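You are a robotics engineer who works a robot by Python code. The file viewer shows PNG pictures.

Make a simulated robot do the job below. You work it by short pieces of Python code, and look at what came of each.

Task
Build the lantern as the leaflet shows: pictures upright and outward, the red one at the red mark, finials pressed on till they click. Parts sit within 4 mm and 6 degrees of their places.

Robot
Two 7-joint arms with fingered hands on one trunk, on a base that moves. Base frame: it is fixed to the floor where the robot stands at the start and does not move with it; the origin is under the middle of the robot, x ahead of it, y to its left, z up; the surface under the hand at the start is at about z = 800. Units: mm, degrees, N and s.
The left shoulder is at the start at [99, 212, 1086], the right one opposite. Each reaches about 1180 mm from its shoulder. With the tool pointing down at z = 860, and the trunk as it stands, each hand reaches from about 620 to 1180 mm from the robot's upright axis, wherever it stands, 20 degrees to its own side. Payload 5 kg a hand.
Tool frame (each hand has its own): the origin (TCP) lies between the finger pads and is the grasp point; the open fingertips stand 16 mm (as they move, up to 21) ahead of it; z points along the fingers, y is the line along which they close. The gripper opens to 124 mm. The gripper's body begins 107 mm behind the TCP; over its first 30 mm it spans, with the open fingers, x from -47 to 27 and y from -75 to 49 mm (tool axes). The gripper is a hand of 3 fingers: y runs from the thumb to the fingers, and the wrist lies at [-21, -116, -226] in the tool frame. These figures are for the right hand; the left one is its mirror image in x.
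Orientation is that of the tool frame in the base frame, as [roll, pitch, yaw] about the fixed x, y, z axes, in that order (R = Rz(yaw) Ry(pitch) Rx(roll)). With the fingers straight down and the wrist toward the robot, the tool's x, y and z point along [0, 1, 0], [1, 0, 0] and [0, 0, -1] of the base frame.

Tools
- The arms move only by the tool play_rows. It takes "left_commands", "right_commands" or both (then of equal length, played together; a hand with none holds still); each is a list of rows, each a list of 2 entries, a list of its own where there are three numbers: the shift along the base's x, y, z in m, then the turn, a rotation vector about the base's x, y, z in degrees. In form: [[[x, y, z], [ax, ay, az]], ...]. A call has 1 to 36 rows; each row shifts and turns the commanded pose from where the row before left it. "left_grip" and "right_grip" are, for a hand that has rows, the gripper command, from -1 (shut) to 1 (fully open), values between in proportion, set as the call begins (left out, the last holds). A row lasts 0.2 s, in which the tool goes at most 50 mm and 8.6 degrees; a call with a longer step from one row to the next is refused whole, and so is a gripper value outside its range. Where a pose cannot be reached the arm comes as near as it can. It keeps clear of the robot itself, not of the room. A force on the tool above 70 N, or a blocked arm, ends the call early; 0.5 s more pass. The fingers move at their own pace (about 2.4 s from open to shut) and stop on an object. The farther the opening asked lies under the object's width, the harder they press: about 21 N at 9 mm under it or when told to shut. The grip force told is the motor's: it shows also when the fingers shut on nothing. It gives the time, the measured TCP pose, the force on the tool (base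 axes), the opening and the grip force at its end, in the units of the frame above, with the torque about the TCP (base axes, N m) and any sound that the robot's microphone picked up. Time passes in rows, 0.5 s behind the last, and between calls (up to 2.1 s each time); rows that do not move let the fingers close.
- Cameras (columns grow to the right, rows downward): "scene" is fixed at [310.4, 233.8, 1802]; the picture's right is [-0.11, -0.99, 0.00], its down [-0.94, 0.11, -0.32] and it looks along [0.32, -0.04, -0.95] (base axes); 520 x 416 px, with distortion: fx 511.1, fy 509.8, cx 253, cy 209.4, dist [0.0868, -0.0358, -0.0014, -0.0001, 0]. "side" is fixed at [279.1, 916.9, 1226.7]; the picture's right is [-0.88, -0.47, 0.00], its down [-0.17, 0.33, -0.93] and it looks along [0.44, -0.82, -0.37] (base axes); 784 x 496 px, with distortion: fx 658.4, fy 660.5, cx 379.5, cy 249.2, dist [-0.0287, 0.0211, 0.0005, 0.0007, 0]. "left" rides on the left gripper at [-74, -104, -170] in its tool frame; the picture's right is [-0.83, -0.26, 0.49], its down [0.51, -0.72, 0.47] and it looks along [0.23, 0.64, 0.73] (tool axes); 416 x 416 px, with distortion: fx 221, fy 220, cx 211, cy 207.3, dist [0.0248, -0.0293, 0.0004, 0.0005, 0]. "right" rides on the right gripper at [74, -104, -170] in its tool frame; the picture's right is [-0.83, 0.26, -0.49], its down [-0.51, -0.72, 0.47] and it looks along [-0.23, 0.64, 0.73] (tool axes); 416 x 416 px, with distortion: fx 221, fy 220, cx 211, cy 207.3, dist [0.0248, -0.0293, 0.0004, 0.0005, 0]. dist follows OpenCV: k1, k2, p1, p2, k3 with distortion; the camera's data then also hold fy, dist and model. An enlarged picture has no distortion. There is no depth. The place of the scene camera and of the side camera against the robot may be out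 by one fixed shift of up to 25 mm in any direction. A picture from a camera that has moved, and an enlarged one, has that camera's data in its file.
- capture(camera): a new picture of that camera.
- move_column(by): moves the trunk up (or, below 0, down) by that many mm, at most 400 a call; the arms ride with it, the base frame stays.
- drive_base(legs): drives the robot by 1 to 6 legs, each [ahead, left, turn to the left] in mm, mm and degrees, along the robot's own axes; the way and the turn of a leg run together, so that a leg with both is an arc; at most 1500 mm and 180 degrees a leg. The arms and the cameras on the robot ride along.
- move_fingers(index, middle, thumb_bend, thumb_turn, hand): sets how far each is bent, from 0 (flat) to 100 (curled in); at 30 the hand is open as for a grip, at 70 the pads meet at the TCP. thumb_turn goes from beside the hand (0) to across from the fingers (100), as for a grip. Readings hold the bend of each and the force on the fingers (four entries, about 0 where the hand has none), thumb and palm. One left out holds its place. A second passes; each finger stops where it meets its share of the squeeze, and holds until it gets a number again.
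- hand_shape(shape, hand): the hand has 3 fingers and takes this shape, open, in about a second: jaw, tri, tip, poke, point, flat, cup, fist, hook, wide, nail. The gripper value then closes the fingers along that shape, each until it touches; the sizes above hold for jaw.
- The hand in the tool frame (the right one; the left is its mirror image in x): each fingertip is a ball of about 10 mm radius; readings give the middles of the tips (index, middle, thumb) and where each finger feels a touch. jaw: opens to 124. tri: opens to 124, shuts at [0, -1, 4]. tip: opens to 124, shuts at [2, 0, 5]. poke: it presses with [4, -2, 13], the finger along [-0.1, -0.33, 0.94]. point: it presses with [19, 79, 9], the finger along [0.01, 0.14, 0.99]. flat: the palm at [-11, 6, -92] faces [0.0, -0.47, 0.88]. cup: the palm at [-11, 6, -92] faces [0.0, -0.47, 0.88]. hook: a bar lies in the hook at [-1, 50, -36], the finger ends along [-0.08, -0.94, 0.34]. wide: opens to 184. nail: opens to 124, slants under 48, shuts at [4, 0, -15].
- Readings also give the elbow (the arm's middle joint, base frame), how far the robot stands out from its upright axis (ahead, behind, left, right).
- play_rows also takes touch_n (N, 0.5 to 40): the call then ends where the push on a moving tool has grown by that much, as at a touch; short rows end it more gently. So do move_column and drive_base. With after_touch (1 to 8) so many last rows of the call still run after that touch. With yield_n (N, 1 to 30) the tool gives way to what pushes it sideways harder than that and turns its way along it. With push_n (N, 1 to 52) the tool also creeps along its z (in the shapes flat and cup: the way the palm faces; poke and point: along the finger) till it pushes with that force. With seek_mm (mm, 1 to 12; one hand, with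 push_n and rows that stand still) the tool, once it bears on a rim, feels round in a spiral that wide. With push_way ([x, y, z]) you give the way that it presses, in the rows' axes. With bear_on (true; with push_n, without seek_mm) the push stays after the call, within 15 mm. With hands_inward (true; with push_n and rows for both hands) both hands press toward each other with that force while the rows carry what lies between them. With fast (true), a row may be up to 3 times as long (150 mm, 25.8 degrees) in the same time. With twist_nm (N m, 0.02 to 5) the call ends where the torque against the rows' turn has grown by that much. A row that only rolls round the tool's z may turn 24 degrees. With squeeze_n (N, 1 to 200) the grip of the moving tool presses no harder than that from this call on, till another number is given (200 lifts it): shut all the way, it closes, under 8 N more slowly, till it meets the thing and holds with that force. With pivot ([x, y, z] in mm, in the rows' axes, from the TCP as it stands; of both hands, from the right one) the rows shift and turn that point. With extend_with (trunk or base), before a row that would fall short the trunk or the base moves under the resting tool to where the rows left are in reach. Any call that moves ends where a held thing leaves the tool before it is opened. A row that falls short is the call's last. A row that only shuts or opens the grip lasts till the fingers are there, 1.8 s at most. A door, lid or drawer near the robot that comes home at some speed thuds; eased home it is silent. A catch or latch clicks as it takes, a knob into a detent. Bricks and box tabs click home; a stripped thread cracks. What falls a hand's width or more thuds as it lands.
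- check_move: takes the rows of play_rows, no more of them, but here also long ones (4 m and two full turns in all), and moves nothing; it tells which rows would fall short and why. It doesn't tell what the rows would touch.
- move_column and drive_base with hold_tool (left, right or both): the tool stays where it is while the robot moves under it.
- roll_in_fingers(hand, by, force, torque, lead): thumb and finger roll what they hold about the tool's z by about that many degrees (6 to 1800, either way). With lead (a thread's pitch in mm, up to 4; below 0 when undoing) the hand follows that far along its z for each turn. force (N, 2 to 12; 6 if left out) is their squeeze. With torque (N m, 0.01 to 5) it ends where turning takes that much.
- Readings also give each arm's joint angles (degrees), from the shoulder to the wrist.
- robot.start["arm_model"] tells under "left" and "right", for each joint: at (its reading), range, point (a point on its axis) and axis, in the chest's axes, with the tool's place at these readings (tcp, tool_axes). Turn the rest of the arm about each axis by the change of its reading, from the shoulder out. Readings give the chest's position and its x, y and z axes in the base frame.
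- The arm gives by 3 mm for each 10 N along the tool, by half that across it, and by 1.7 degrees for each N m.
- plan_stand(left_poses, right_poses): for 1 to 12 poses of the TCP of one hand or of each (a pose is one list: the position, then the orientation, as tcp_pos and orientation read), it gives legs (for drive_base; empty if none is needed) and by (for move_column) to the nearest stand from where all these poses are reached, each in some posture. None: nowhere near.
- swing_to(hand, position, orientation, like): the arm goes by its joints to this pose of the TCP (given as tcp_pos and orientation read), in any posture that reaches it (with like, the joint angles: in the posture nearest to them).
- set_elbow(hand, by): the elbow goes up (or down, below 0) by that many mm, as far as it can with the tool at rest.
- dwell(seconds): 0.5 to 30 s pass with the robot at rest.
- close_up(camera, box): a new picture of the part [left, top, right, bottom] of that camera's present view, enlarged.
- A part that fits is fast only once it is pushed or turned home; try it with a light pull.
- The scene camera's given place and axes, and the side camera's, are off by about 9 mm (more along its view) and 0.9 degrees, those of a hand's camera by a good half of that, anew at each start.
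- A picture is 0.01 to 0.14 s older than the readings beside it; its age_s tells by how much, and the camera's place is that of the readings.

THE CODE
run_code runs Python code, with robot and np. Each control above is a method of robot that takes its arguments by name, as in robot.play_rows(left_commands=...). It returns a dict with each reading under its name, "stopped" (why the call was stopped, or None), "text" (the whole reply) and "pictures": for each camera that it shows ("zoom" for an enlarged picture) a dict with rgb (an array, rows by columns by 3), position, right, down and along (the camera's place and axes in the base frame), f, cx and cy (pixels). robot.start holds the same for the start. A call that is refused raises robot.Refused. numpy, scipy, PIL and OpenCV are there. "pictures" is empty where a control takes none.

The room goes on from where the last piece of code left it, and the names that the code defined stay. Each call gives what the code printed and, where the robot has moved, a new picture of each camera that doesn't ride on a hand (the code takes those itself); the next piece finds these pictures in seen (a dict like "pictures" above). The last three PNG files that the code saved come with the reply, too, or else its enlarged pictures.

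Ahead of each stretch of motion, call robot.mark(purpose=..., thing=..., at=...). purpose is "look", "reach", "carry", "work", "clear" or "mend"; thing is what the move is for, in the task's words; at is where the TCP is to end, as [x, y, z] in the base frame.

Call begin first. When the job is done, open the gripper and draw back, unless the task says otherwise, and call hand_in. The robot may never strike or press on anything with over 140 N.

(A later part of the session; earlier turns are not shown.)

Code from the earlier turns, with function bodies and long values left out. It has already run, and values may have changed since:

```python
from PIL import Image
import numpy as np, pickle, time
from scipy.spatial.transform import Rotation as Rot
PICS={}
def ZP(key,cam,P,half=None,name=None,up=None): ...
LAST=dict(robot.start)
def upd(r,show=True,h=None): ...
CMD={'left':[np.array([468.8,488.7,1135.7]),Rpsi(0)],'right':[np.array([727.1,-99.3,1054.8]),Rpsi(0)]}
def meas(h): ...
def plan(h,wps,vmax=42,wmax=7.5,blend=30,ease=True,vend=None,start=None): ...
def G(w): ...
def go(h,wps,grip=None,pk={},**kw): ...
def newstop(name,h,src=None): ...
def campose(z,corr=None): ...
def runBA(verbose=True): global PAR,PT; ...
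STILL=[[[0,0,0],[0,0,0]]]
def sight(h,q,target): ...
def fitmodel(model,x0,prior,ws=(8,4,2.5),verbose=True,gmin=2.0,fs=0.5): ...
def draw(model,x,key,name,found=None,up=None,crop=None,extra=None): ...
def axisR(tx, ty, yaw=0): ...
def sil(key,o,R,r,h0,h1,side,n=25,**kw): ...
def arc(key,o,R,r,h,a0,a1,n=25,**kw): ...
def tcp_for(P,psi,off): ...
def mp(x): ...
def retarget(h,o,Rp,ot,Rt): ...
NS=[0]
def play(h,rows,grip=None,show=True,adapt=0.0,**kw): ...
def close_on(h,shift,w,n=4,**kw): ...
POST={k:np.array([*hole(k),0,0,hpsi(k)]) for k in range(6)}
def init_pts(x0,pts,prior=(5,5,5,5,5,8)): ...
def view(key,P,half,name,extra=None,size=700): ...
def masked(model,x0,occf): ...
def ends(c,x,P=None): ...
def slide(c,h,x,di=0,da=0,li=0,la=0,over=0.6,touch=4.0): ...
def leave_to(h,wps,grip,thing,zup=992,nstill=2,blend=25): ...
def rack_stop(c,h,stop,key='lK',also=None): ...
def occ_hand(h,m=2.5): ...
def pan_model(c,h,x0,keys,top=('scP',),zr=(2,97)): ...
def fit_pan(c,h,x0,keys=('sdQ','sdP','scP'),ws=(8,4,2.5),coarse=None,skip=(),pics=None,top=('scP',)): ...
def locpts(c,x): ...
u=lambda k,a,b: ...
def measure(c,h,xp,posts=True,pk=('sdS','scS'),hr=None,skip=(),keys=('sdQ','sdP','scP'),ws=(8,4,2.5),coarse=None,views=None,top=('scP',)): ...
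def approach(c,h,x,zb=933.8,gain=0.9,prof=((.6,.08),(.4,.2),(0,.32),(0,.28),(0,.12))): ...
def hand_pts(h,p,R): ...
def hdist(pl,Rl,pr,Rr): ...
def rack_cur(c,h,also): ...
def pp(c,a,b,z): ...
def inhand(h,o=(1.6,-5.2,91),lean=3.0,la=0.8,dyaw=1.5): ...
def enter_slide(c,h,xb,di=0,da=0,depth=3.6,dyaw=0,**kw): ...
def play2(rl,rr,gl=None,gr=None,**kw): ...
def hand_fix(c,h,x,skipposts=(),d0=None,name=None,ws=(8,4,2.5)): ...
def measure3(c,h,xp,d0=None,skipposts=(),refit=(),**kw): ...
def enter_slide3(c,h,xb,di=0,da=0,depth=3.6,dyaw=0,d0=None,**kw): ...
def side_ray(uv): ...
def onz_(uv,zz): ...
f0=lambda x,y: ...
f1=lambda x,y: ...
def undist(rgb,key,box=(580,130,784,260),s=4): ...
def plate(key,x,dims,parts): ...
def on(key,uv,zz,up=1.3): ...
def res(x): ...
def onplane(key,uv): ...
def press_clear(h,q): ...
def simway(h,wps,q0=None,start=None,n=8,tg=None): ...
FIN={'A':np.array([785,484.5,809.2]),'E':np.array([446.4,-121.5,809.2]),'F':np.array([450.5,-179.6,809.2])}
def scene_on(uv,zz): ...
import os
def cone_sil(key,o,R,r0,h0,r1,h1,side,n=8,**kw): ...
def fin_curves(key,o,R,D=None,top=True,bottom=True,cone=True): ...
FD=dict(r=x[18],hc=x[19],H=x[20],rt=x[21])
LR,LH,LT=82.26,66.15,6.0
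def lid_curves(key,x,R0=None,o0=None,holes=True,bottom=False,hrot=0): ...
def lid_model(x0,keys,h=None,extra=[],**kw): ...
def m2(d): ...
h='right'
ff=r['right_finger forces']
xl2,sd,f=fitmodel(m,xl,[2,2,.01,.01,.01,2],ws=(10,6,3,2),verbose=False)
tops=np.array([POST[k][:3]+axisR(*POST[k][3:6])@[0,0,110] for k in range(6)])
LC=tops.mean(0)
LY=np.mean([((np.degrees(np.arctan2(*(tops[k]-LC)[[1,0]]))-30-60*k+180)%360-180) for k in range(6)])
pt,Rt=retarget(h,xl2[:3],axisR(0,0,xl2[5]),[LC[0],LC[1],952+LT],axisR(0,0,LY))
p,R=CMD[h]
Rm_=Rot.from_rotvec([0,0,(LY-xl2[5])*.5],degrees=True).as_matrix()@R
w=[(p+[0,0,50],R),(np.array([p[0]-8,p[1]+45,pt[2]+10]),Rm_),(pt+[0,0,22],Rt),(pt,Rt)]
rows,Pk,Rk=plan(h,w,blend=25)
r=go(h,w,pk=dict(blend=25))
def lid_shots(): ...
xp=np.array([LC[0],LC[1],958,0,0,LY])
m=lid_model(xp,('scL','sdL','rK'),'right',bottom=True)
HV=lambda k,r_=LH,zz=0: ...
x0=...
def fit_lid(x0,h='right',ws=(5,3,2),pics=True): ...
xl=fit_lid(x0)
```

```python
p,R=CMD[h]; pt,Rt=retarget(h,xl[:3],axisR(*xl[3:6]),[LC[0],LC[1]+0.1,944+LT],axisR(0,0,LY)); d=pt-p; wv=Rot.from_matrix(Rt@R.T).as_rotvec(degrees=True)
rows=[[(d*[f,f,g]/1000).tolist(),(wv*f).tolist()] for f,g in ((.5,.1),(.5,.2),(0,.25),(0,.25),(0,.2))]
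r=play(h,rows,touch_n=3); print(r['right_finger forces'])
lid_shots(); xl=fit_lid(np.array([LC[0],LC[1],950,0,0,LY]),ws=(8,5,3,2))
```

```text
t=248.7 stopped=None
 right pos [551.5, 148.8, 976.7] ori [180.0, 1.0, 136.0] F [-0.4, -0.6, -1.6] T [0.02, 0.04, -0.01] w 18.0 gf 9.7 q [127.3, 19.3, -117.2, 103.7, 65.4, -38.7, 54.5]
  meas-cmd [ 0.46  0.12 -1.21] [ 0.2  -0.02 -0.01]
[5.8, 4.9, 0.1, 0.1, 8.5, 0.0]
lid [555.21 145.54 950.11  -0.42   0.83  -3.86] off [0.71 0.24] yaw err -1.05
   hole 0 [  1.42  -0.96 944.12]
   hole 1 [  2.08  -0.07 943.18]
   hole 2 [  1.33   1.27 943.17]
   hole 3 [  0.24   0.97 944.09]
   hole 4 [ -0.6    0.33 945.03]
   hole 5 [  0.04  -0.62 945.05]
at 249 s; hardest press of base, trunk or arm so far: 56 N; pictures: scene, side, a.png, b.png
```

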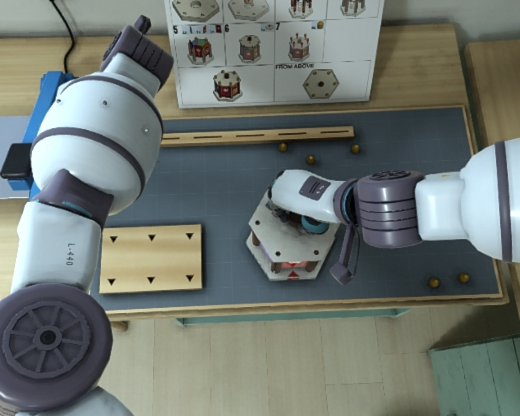

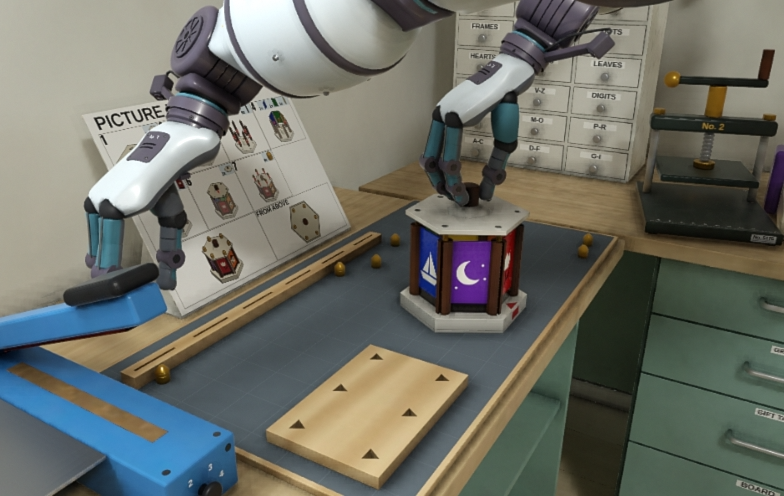

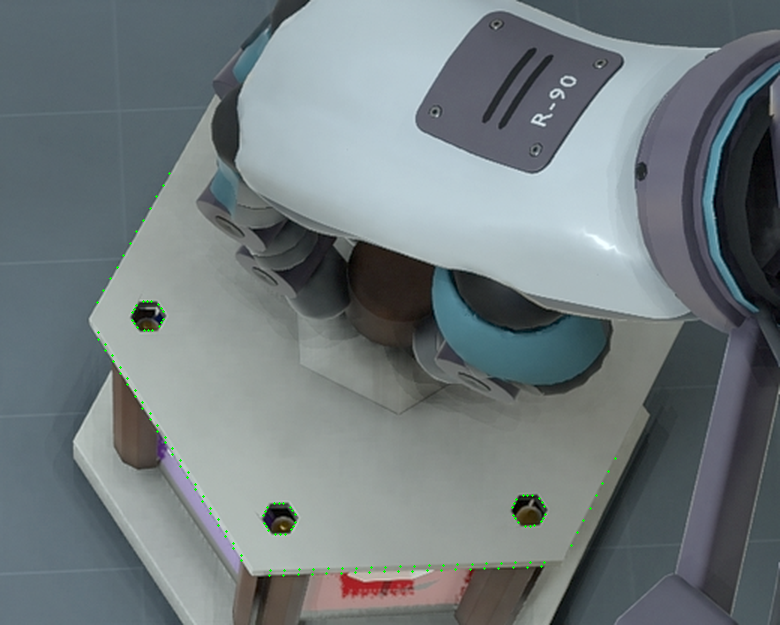

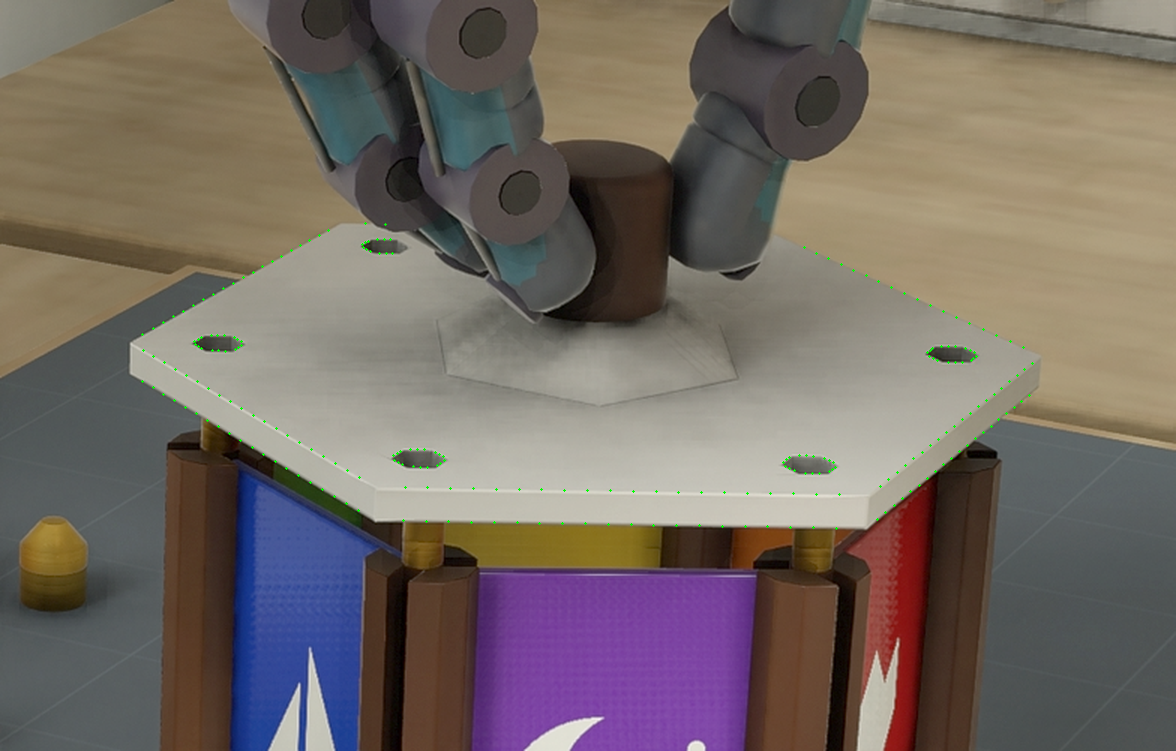

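```python
p,R=CMD[h]; pt,Rt=retarget(h,xl[:3],axisR(*xl[3:6]),[LC[0]+0.1,LC[1],930.0+LT],axisR(xl[3]*.3,xl[4]*.3,LY-0.1)); d=pt-p; wv=Rot.from_matrix(Rt@R.T).as_rotvec(degrees=True)
prof=[(.5,.05),(.5,.1)]+[(0,.13)]*5+[(0,.09),(0,.06),(0,.05)]
rows=[[(d*[f,f,g]/1000).tolist(),(wv*f).tolist()] for f,g in prof]+STILL*2
r=play(h,rows,touch_n=6); print(r['right_finger forces'])
lid_shots(); xl=fit_lid(np.array([LC[0],LC[1],936.8,0,0,LY]),ws=(8,5,3,2))
```

```text
t=251.5 stopped=None
 right pos [550.7, 147.9, 964.9] ori [179.7, 0.2, 136.8] F [-0.4, 0.4, -2.2] T [0.0, 0.0, -0.02] w 20.1 gf 14.2 q [124.9, 19.6, -117.6, 103.0, 64.1, -36.9, 54.1]
  meas-cmd [ 0.17 -0.19  1.04] [ 0.39  0.05 -0.16]
[8.3, 6.4, 0.0, 0.1, 11.1, 0.1]
lid [554.36 145.13 937.38   0.34  -0.44  -2.91] off [-0.14 -0.18] yaw err -0.09
   hole 0 [  0.    -0.26 931.27]
   hole 1 [  0.05  -0.28 931.87]
   hole 2 [ -0.2    0.07 931.99]
   hole 3 [ -0.19  -0.29 931.5 ]
   hole 4 [ -0.42  -0.02 930.9 ]
   hole 5 [ -0.28   0.01 930.78]
at 252 s; hardest press of base, trunk or arm so far: 56 N; pictures: scene, side, a.png, b.png
```

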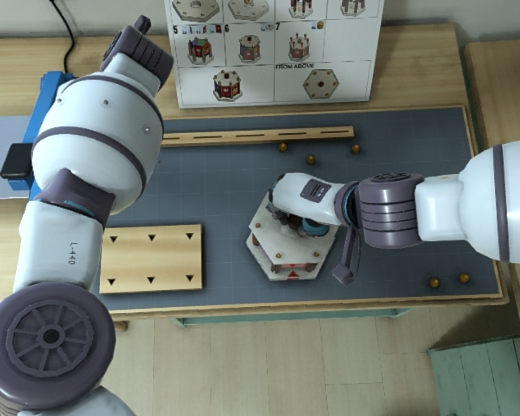

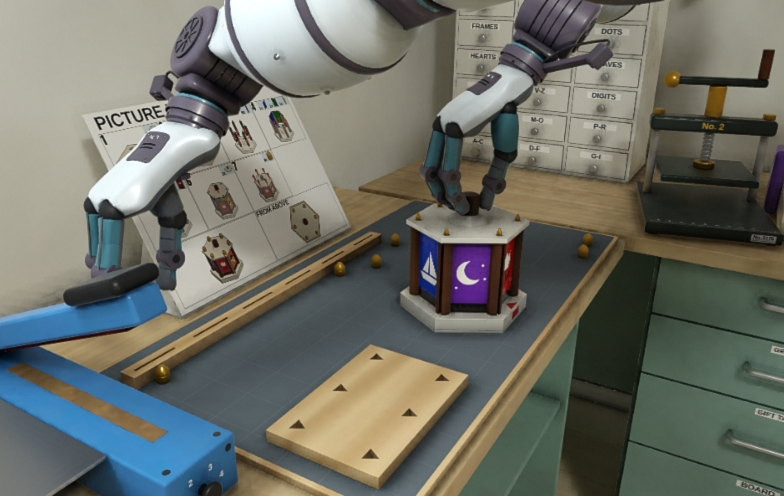

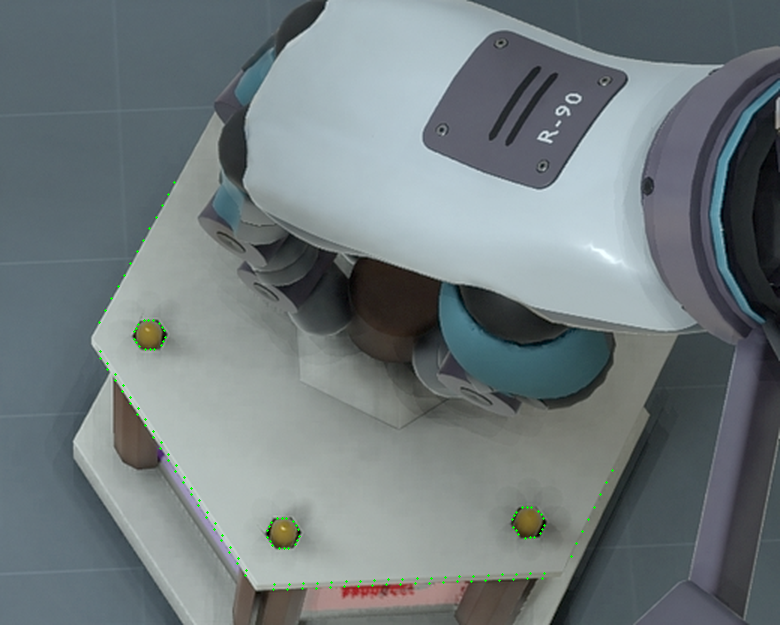

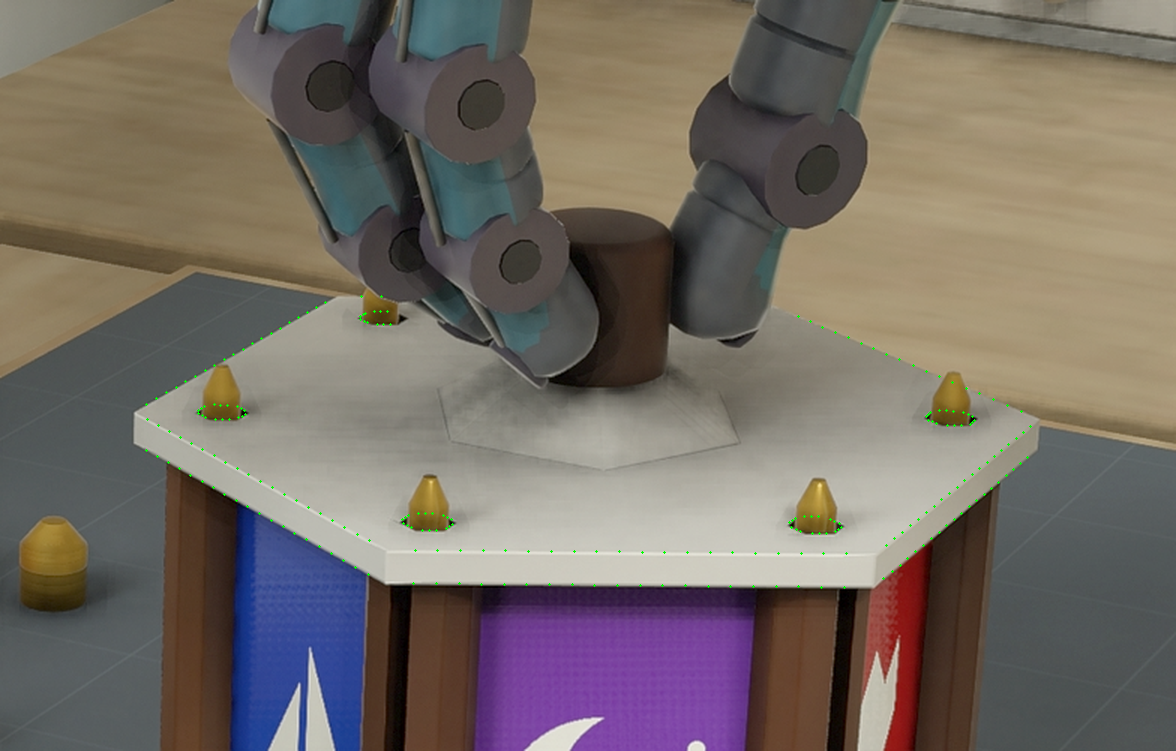

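```python
r=play(h,[[[0,0,-0.0007],[0,0,0]]]*2)
p,R=CMD[h]; robot.mark(purpose='clear',thing='lid',at=(p+[0,0,45]).tolist())
r=play(h,STILL,grip=G(42)); print(r['right_finger forces'])
C_=FIN['C']; w=[(p+[0,0,48],R),(np.r_[C_[:2]+[-35,12],1005],45),(C_+[0,0,95],45)]
simway(h,w+[(C_+[0,0,16],45)])
robot.mark(purpose='reach',thing='finial',at=(C_+[0,0,16]).tolist())
r=go(h,w,pk=dict(blend=25))
r=robot.hand_shape(shape='tip',hand='right'); upd(r,True,'right'); print(r['right_fingertips'],r['right_bend'],r['right_elbow'])
lid_shots(); xl=fit_lid(np.array([LC[0],LC[1],936.8,0,0,LY]),h=None,ws=(5,3,2),pics=False)
ZP('sdK','side',C_+[0,0,90],half=110,name='a.png'); ZP('rK','right',C_+[0,0,50],half=110,name='b.png',up=2); draw(lambda x:[],None,'sdL','c.png')
```

```text
t=252.2 stopped=None
 right pos [550.8, 147.8, 964.4] ori [179.7, 0.2, 136.8] F [0.0, -0.9, 0.7] T [0.0, -0.05, 0.01] w 20.1 gf 13.7 q [124.8, 19.5, -117.6, 102.9, 64.0, -36.9, 54.1]
  meas-cmd [ 0.27 -0.29  1.94] [ 0.39  0.05 -0.16]
t=253.6 stopped=None
 right pos [550.8, 148.3, 963.7] ori [179.7, 0.2, 136.8] F [0.5, 0.9, 0.8] T [-0.01, -0.01, -0.03] w 42.2 gf 0.2 q [124.8, 19.5, -117.6, 102.9, 64.0, -36.9, 54.1]
  meas-cmd [0.27 0.21 1.24] [ 0.39  0.05 -0.16]
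[0.0, 0.1, 0.1, 0.0, 0.1, 0.0]
[ 551.  148. 1010.] 20 [ 129.   20. -117.  104.   70.  -38.   51.] sealer 529 lantern 182 press 229 cabinet 216 ([284, 79], array([ 368., -342., 1404.]))
[ 693.   93. 1005.] 20 [ 124.   20. -115.   83.   91.  -35.   22.] sealer 544 lantern 218 press 219 cabinet 212 ([283, 105], array([ 375., -342., 1368.]))
[728.  81. 904.] 20 [ 115.   17. -116.   73.   91.  -30.   15.] sealer 548 lantern 164 press 173 cabinet 215 ([278, 103], array([ 388., -321., 1298.]))
[728.  81. 825.] 20 [ 110.   15. -118.   68.   89.  -26.   14.] sealer 537 lantern 109 press 151 cabinet 233 ([272, 98], array([ 390., -304., 1249.]))
t=256.1 stopped=None
 right pos [727.6, 81.3, 905.9] ori [179.7, -0.1, 134.9] F [-0.5, 0.1, 1.3] T [0.04, 0.04, -0.01] w 42.0 gf 0.0 q [116.4, 17.8, -116.2, 74.1, 90.7, -30.3, 15.7]
  meas-cmd [-0.07  0.1   1.77] [ 0.28 -0.14 -0.1 ]
t=257.0 stopped=None
 right pos [727.8, 81.7, 905.9] ori [179.6, 0.0, 134.8] F [0.0, -0.1, 0.0] T [-0.01, -0.02, -0.01] w 112.1 gf 0.0 q [116.4, 17.8, -116.2, 74.0, 90.6, -30.3, 15.8]
[[0.3, 68.6, 3.6], [-13.1, -4.6, -54.4], [0.0, -69.7, 3.6]] [32.0, 91.0, 33.0, 97.0] [387.0, -329.4, 1294.6]
lid [554.47 145.03 936.81  -0.01  -0.08  -2.97] off [-0.03 -0.27] yaw err -0.15
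   hole 0 [  0.18  -0.45 930.86]
   hole 1 [  0.27  -0.41 930.9 ]
   hole 2 [ -0.02   0.01 930.84]
   hole 3 [ -0.07  -0.36 930.75]
   hole 4 [ -0.35  -0.15 930.72]
   hole 5 [ -0.17  -0.18 930.77]
at 260 s; hardest press of base, trunk or arm so far: 56 N; pictures: scene, side, a.png, b.png, c.png
```

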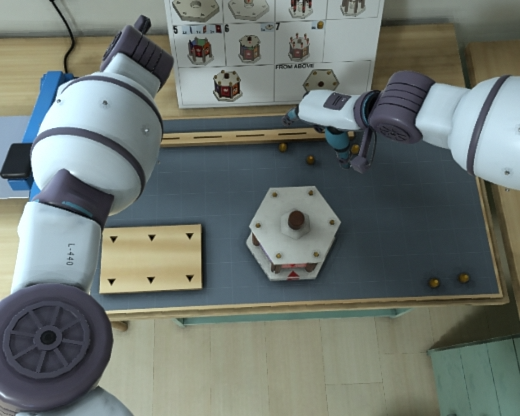

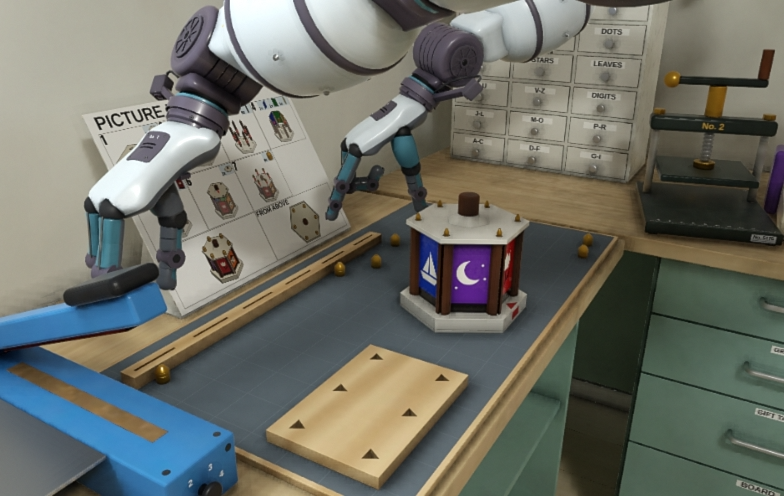

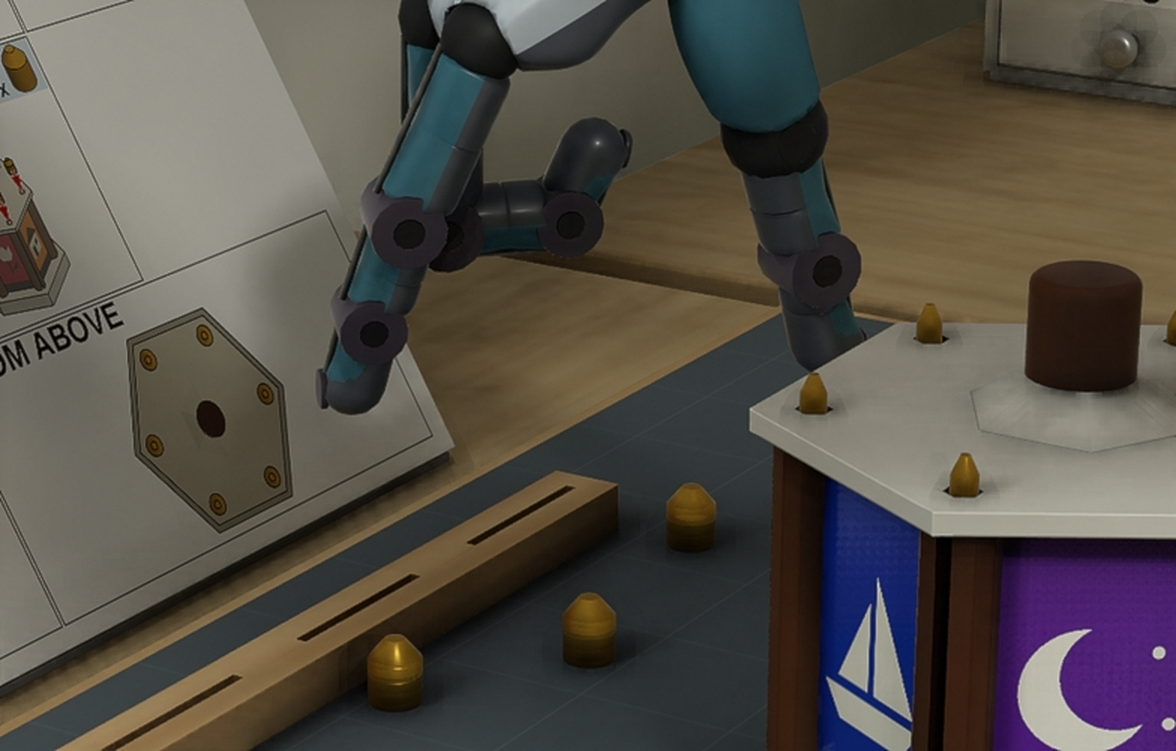

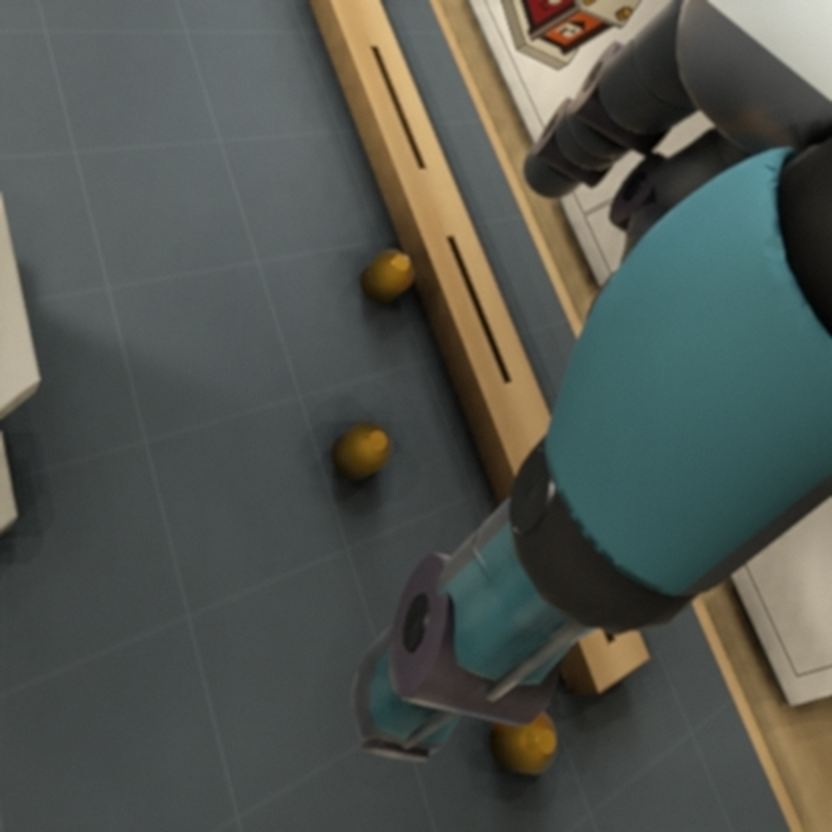

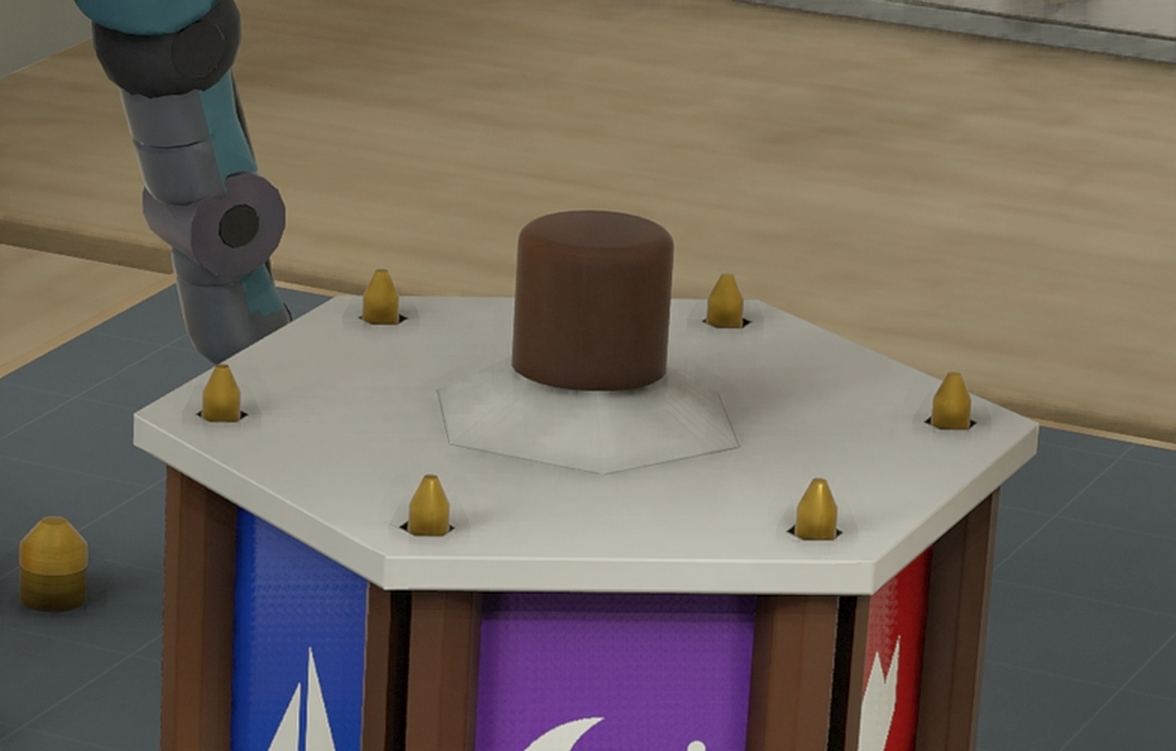

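```python
ZL=936.8
def pin_curves(key,P):
    o=np.array([P[0],P[1],ZL]); I=np.eye(3); Ht=P[2]-ZL
    return [sil(key,o,I,3.4,1.0,3.6,s,5,along=1) for s in (1,-1)]+cone_sil(key,o,I,3.4,Ht-5.4,1.4,Ht,1,6)+cone_sil(key,o,I,3.4,Ht-5.4,1.4,Ht,-1,6)+([arc(key,o,I,1.4,Ht,130,230,5,along=0)] if key[:2]=='sd' else [arc(key,o,I,1.4,Ht,0,330,10,along=0,ws=.5,wt=.5)])
PIN={}
for k in range(6):
    x,sd,f=fitmodel(lambda x:pin_curves('sdL',x)+pin_curves('scL',x),np.r_[tops[k][:2],946.3],[.5,.5,.5],ws=(3,2),verbose=False); PIN[k]=x; print(k,x,x[:2]-tops[k][:2],sd)
def fin_grasp(n_,h,psi): return tcp_for(FIN[n_]*[1,1,0]+[0,0,821.8],psi,[1.2 if h=='right' else -1.2,-0.4,4.3])-([0,0,1.3] if h=='right' else [0,0,0])
g=fin_grasp('C',h,45); p,R=CMD[h]
rows,_,_=plan(h,[(g,45)],vmax=12); print(len(rows))
r=play(h,rows,grip=G(36)); print(r['right_fingertips'],r['right_finger forces'])
def fshots(n_,h,P):
    NS[0]+=1; s=newstop('F%d'%NS[0],h); ZP('sdG','side',P,half=65); ZP('scG','scene',P); ZP('hG',h,P,half=40); PICS['hG']['stop']=s
    pm,Rme=meas(h); tips=pm+np.array(LAST[h+'_fingertips'])[[0,2]]@Rme.T; ims=[]
    for key in ('sdG','scG','hG'):
        c_,Rc=campose(PICS[key]); ex=[]
        for t in tips:
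            v=t-c_; v/=np.linalg.norm(v); a=np.cross(v,[0,0,1]); a/=np.linalg.norm(a); b=np.cross(v,a); ex.append([t+9.8*(a*np.cos(q)+b*np.sin(q)) for q in np.linspace(0,2*np.pi,30)])
        view(key,P,45,'t.png',ex,520); ims.append(np.asarray(Image.open('t.png'))[:,520:])
    os.remove('t.png'); Image.fromarray(np.hstack(ims)).save('d.png'); return s
s=fshots('C',h,FIN['C']+[0,0,14])
```

```text
0 [613.37 175.53 946.14] [ 0.15 -0.03] [0.07 0.12 0.1 ]
1 [557.49 211.47 946.06] [-0.15 -0.05] [0.06 0.1  0.08]
2 [498.8  181.12 946.06] [-0.2   0.08] [0.05 0.09 0.07]
3 [495.46 115.41 946.04] [-0.16  0.06] [0.06 0.12 0.08]
4 [551.41  79.18 945.98] [0.02 0.05] [0.06 0.12 0.08]
5 [610.67 108.87 946.08] [ 0.53 -0.35] [0.05 0.08 0.08]
10
t=264.2 stopped=None
 right pos [729.2, 80.5, 825.9] ori [179.7, -0.1, 134.8] F [0.0, -0.4, -0.3] T [0.01, -0.01, 0.03] w 37.5 gf 0.1 q [110.1, 15.6, -117.6, 68.7, 88.8, -25.9, 14.4]
  meas-cmd [ 0.39 -0.13  1.1 ] [ 0.28 -0.14 -0.2 ]
[[1.7, 26.5, 4.8], [-13.9, -4.3, -55.4], [-0.1, -28.3, 2.6]] [0.0, 0.0, 0.0, 0.0, 0.0, 0.0]
at 264 s; hardest press of base, trunk or arm so far: 56 N; pictures: scene, side, d.png
```

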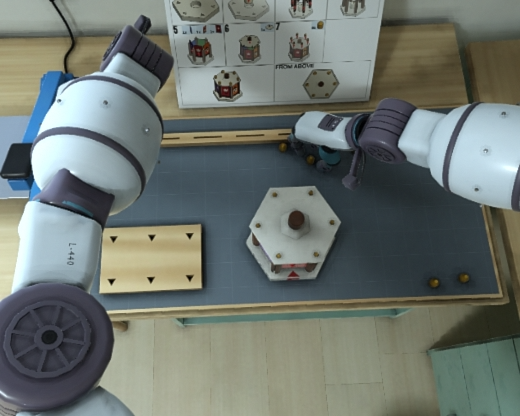

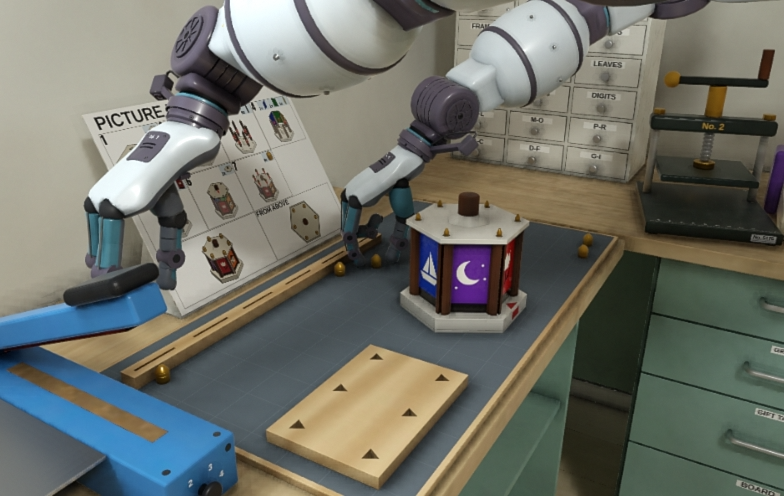

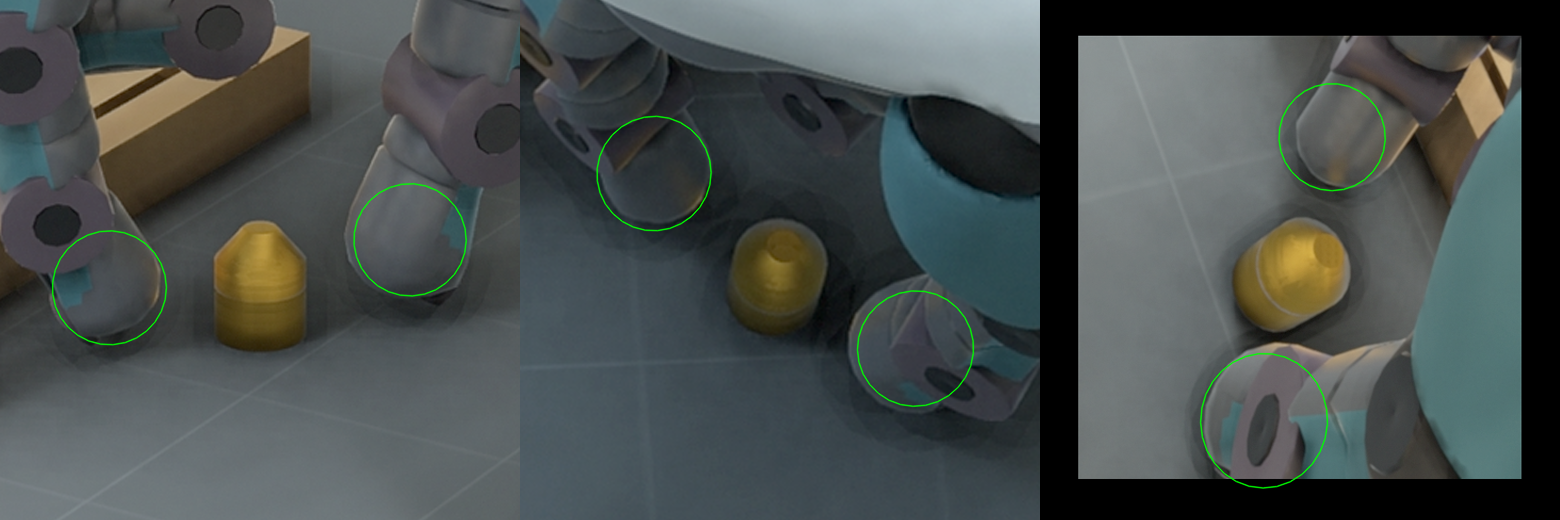

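```python
import inspect
s=fshots('C','right',FIN['C']*[1,1,0]+[0,0,820])
Image.fromarray(robot.capture(camera='side')['pictures']['side']['rgb']).save('a.png')
Image.fromarray(robot.capture(camera='scene')['pictures']['scene']['rgb']).resize((1040,832),Image.LANCZOS).save('b.png')
print(FIN,PIN,FD)
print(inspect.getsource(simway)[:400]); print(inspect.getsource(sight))
```

```text
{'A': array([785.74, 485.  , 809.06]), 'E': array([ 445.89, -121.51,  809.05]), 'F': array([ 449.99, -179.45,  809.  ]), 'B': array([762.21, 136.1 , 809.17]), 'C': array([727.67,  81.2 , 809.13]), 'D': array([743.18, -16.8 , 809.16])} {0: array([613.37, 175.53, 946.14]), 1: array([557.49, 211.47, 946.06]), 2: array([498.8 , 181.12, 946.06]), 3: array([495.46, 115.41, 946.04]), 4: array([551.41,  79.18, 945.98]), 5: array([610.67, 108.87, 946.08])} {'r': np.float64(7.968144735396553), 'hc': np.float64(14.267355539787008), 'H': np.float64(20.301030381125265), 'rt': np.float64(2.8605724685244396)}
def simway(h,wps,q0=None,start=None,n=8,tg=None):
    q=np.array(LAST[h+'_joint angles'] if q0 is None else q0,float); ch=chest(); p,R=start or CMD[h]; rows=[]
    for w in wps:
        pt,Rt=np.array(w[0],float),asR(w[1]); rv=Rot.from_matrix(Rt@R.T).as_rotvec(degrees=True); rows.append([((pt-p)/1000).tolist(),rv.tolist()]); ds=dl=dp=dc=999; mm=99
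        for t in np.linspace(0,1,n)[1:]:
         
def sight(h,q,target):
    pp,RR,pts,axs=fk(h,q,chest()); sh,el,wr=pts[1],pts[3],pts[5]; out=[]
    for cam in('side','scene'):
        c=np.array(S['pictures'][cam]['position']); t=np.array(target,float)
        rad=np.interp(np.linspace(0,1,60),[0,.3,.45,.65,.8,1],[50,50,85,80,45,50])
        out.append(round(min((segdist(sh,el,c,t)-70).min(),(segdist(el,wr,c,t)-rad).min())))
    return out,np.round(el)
at 264 s; hardest press of base, trunk or arm so far: 56 N; pictures: d.png, a.png, b.png
```

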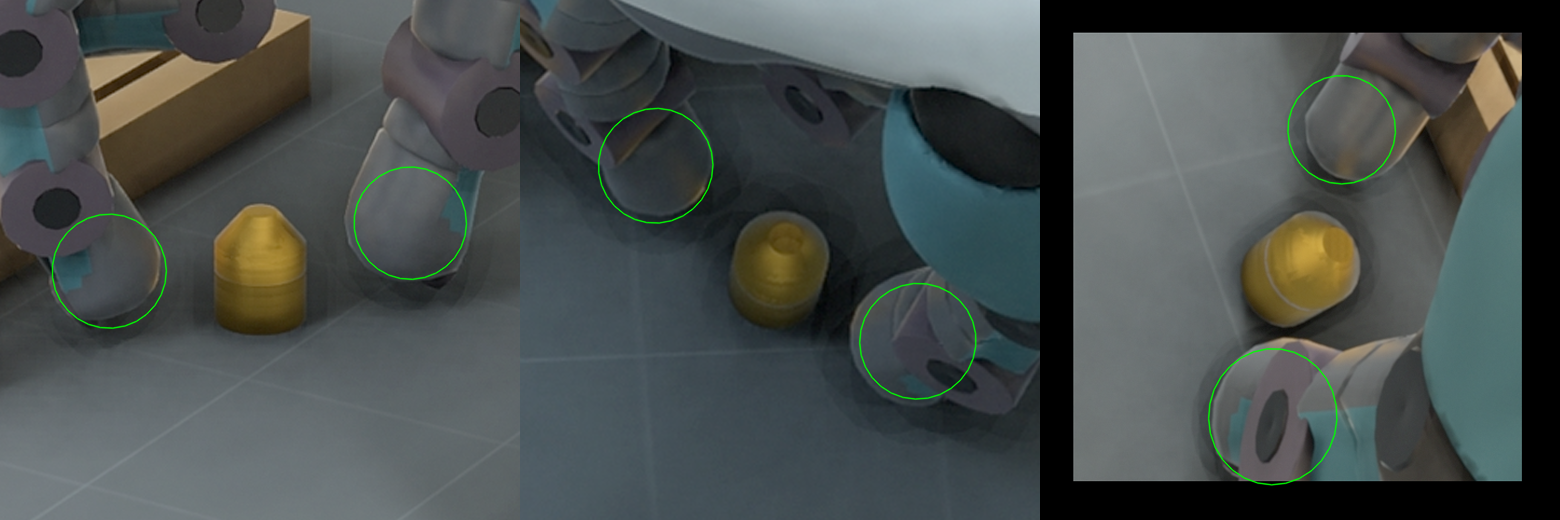

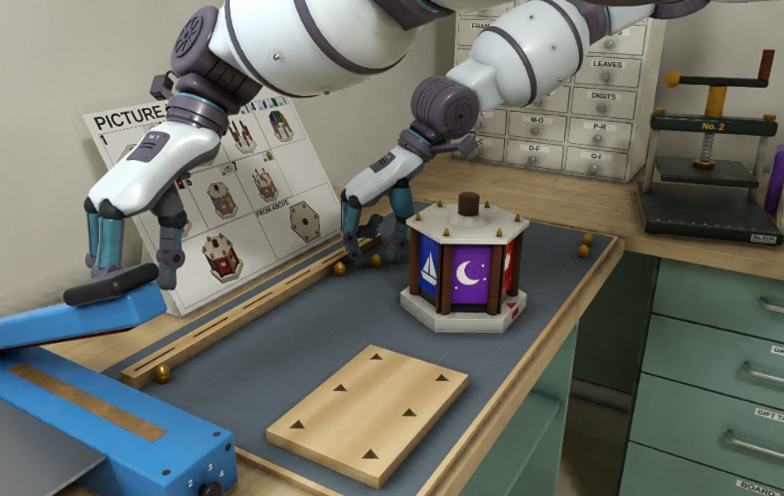

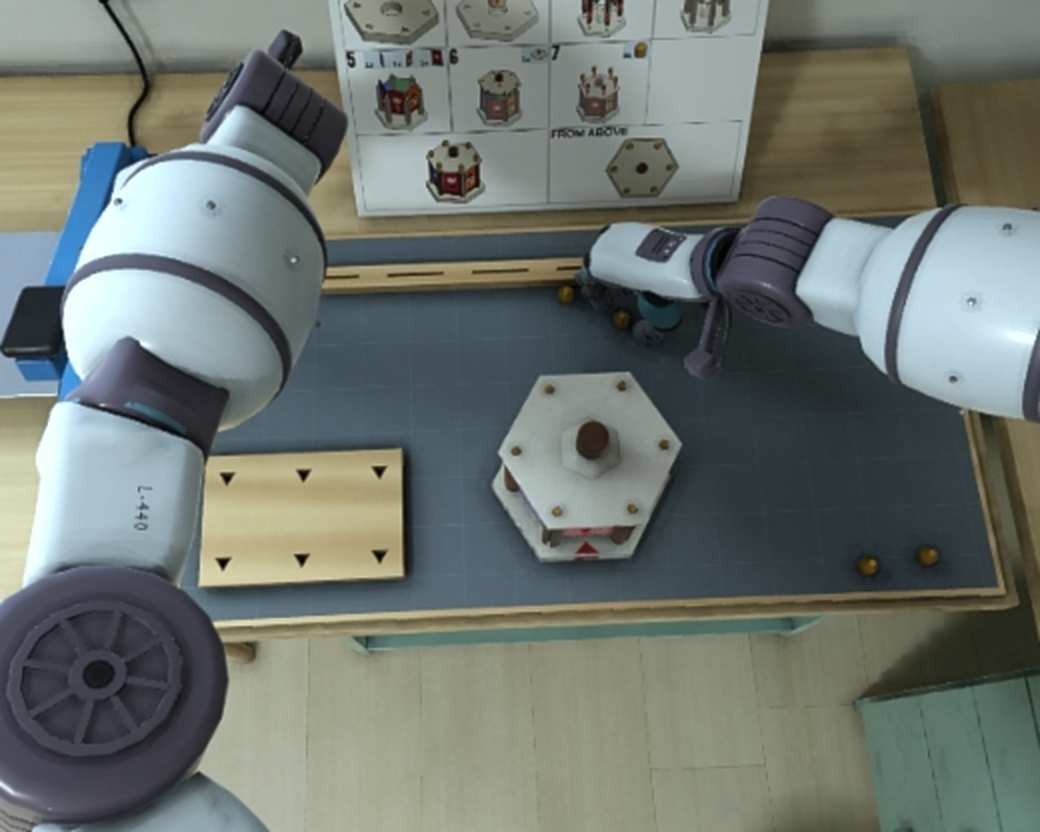

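```python
robot.mark(purpose='reach',thing='finial',at=[729,81,825])
r=play('right',STILL*8,grip=G(7))
print(r['right_fingertips'],r['right_finger forces'],r.get('right_touch'),r['right_bend'])
s=fshots('C','right',FIN['C']*[1,1,0]+[0,0,820])
```

```text
t=266.5 stopped=None
 right pos [729.4, 80.1, 825.7] ori [179.7, -0.1, 134.9] F [-0.7, -0.3, 0.8] T [0.04, 0.01, -0.01] w 15.1 gf 19.7 q [110.1, 15.6, -117.6, 68.8, 88.8, -25.9, 14.4]
  meas-cmd [ 0.59 -0.53  0.9 ] [ 0.28 -0.14 -0.1 ]
[[2.6, 15.0, 3.5], [-13.0, -3.0, -70.2], [-0.7, -15.0, 2.3]] [16.2, 0.0, 0.0, 0.1, 16.3, 0.1] [[2.3, 7.8, 4.3], None, [-0.8, -6.9, 3.0]] [67.0, 100.0, 66.0, 100.0]
at 267 s; hardest press of base, trunk or arm so far: 56 N; pictures: scene, side, d.png
```

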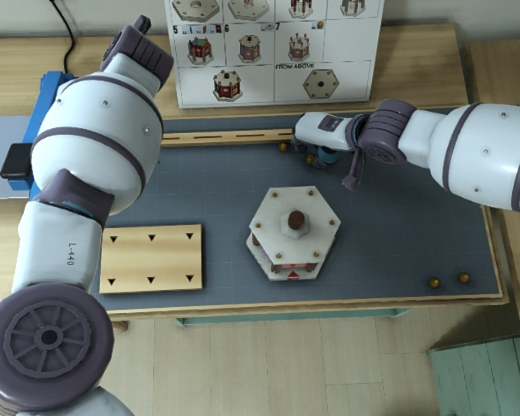

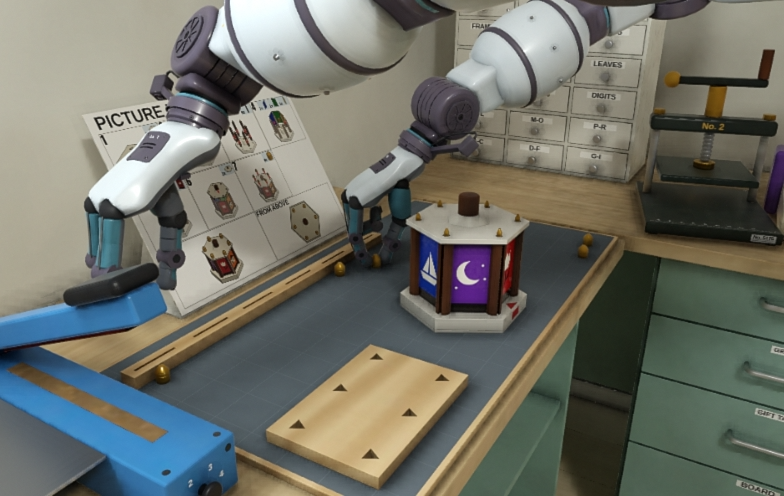

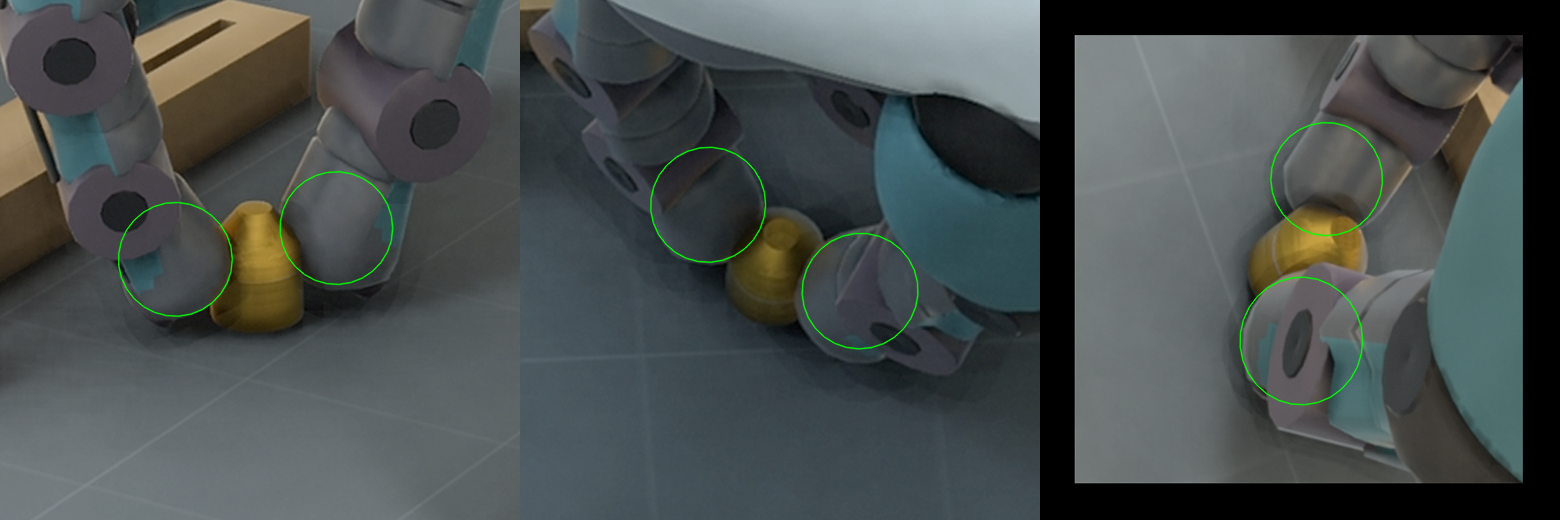

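```python
def occ_tips(h,m=1.5):
    p,R=meas(h); tips=np.array(LAST[h+'_fingertips'],float); out=[]
    for i in (0,2):
        t=tips[i]; s=1 if i<2 else -1
        for dy,dz,r_ in ((0,0,10),(3,-6,10),(7,-13,11),(12,-24,13),(20,-37,13),(27,-52,15),(30,-70,15)):
            out.append(('sph',p+R@(t+[0,s*dy,dz]),r_+m))
    return out
def fit_fin(h,x0,keys=('sdG','scG'),prior=(2,2,2,3,3),ws=(6,4,2.5),verbose=False,extra_occ=[]):
    oc=occ_tips(h)+extra_occ
    def mod(x):
        R=axisR(x[3],x[4]); return sum([fin_curves(k,x[:3],R) for k in keys],[])
    m=masked(mod,np.array(x0,float),lambda c:oc)
    x,sd,f=fitmodel(m,x0,prior,ws=ws,verbose=verbose); print('finial',x,'sd',sd)
    return x,m
def showfit(m,x,keys,P,half=22,name='e.png',extra=[]):
    ims=[]
    for key in keys:
        view(key,P,half,'t.png',[c['P'] for c in m(x) if c['key']==key]+extra,520); ims.append(np.asarray(Image.open('t.png'))[:,520:])
    os.remove('t.png'); Image.fromarray(np.hstack(ims)).save(name)
x,m=fit_fin('right',[*FIN['C'],0,0],verbose=True)
showfit(m,x,('sdG','scG'),x[:3]+[0,0,10])
pm,Rme=meas('right'); off=Rme.T@(x[:3]-pm); print('bottom in tool',off)
for psi in (45,30):
    tgt=tcp_for([*PIN[4][:2],PIN[4][2]+6],psi,off); print(tgt)
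    simway('right',[([729,80.6,900],45),([700,80,985],45),([600,80,995],psi),([tgt[0],tgt[1],990],psi),(tgt,psi)],tg=PIN[4])
```

```text
Traceback (most recent call last):
  File "code168", line 13, in fit_fin
    x,sd,f=fitmodel(m,x0,prior,ws=ws,verbose=verbose); print('finial',x,'sd',sd)
           ~~~~~~~~^^^^^^^^^^^^^^^^^^^^^^^^^^^^^^^^^^
  File "code25", line 14, in fitmodel
    s=least_squares(res,x,loss='cauchy',f_scale=max(fs,w/4)); x=s.x
  File "code25", line 12, in res
    for c,(p,n,k) in zip(model(xx),found): r.append(((proj(PICS[c['key']],c['P'])-p)*n).sum(1)[k]*c.get('wt',1))
                         ~~~~~^^^^
  File "code89", line 32, in m
    if k.sum()>=2: cc['P']=cc['P'][k]; cc['T']=cc['T'][k]; out.append(cc)
                           ~~~~~~~^^^
IndexError: boolean index did not match indexed array along axis 0; size of axis is 8 but size of corresponding boolean axis is 16
at 267 s; hardest press of base, trunk or arm so far: 56 N; pictures: none, as the robot has not moved
```

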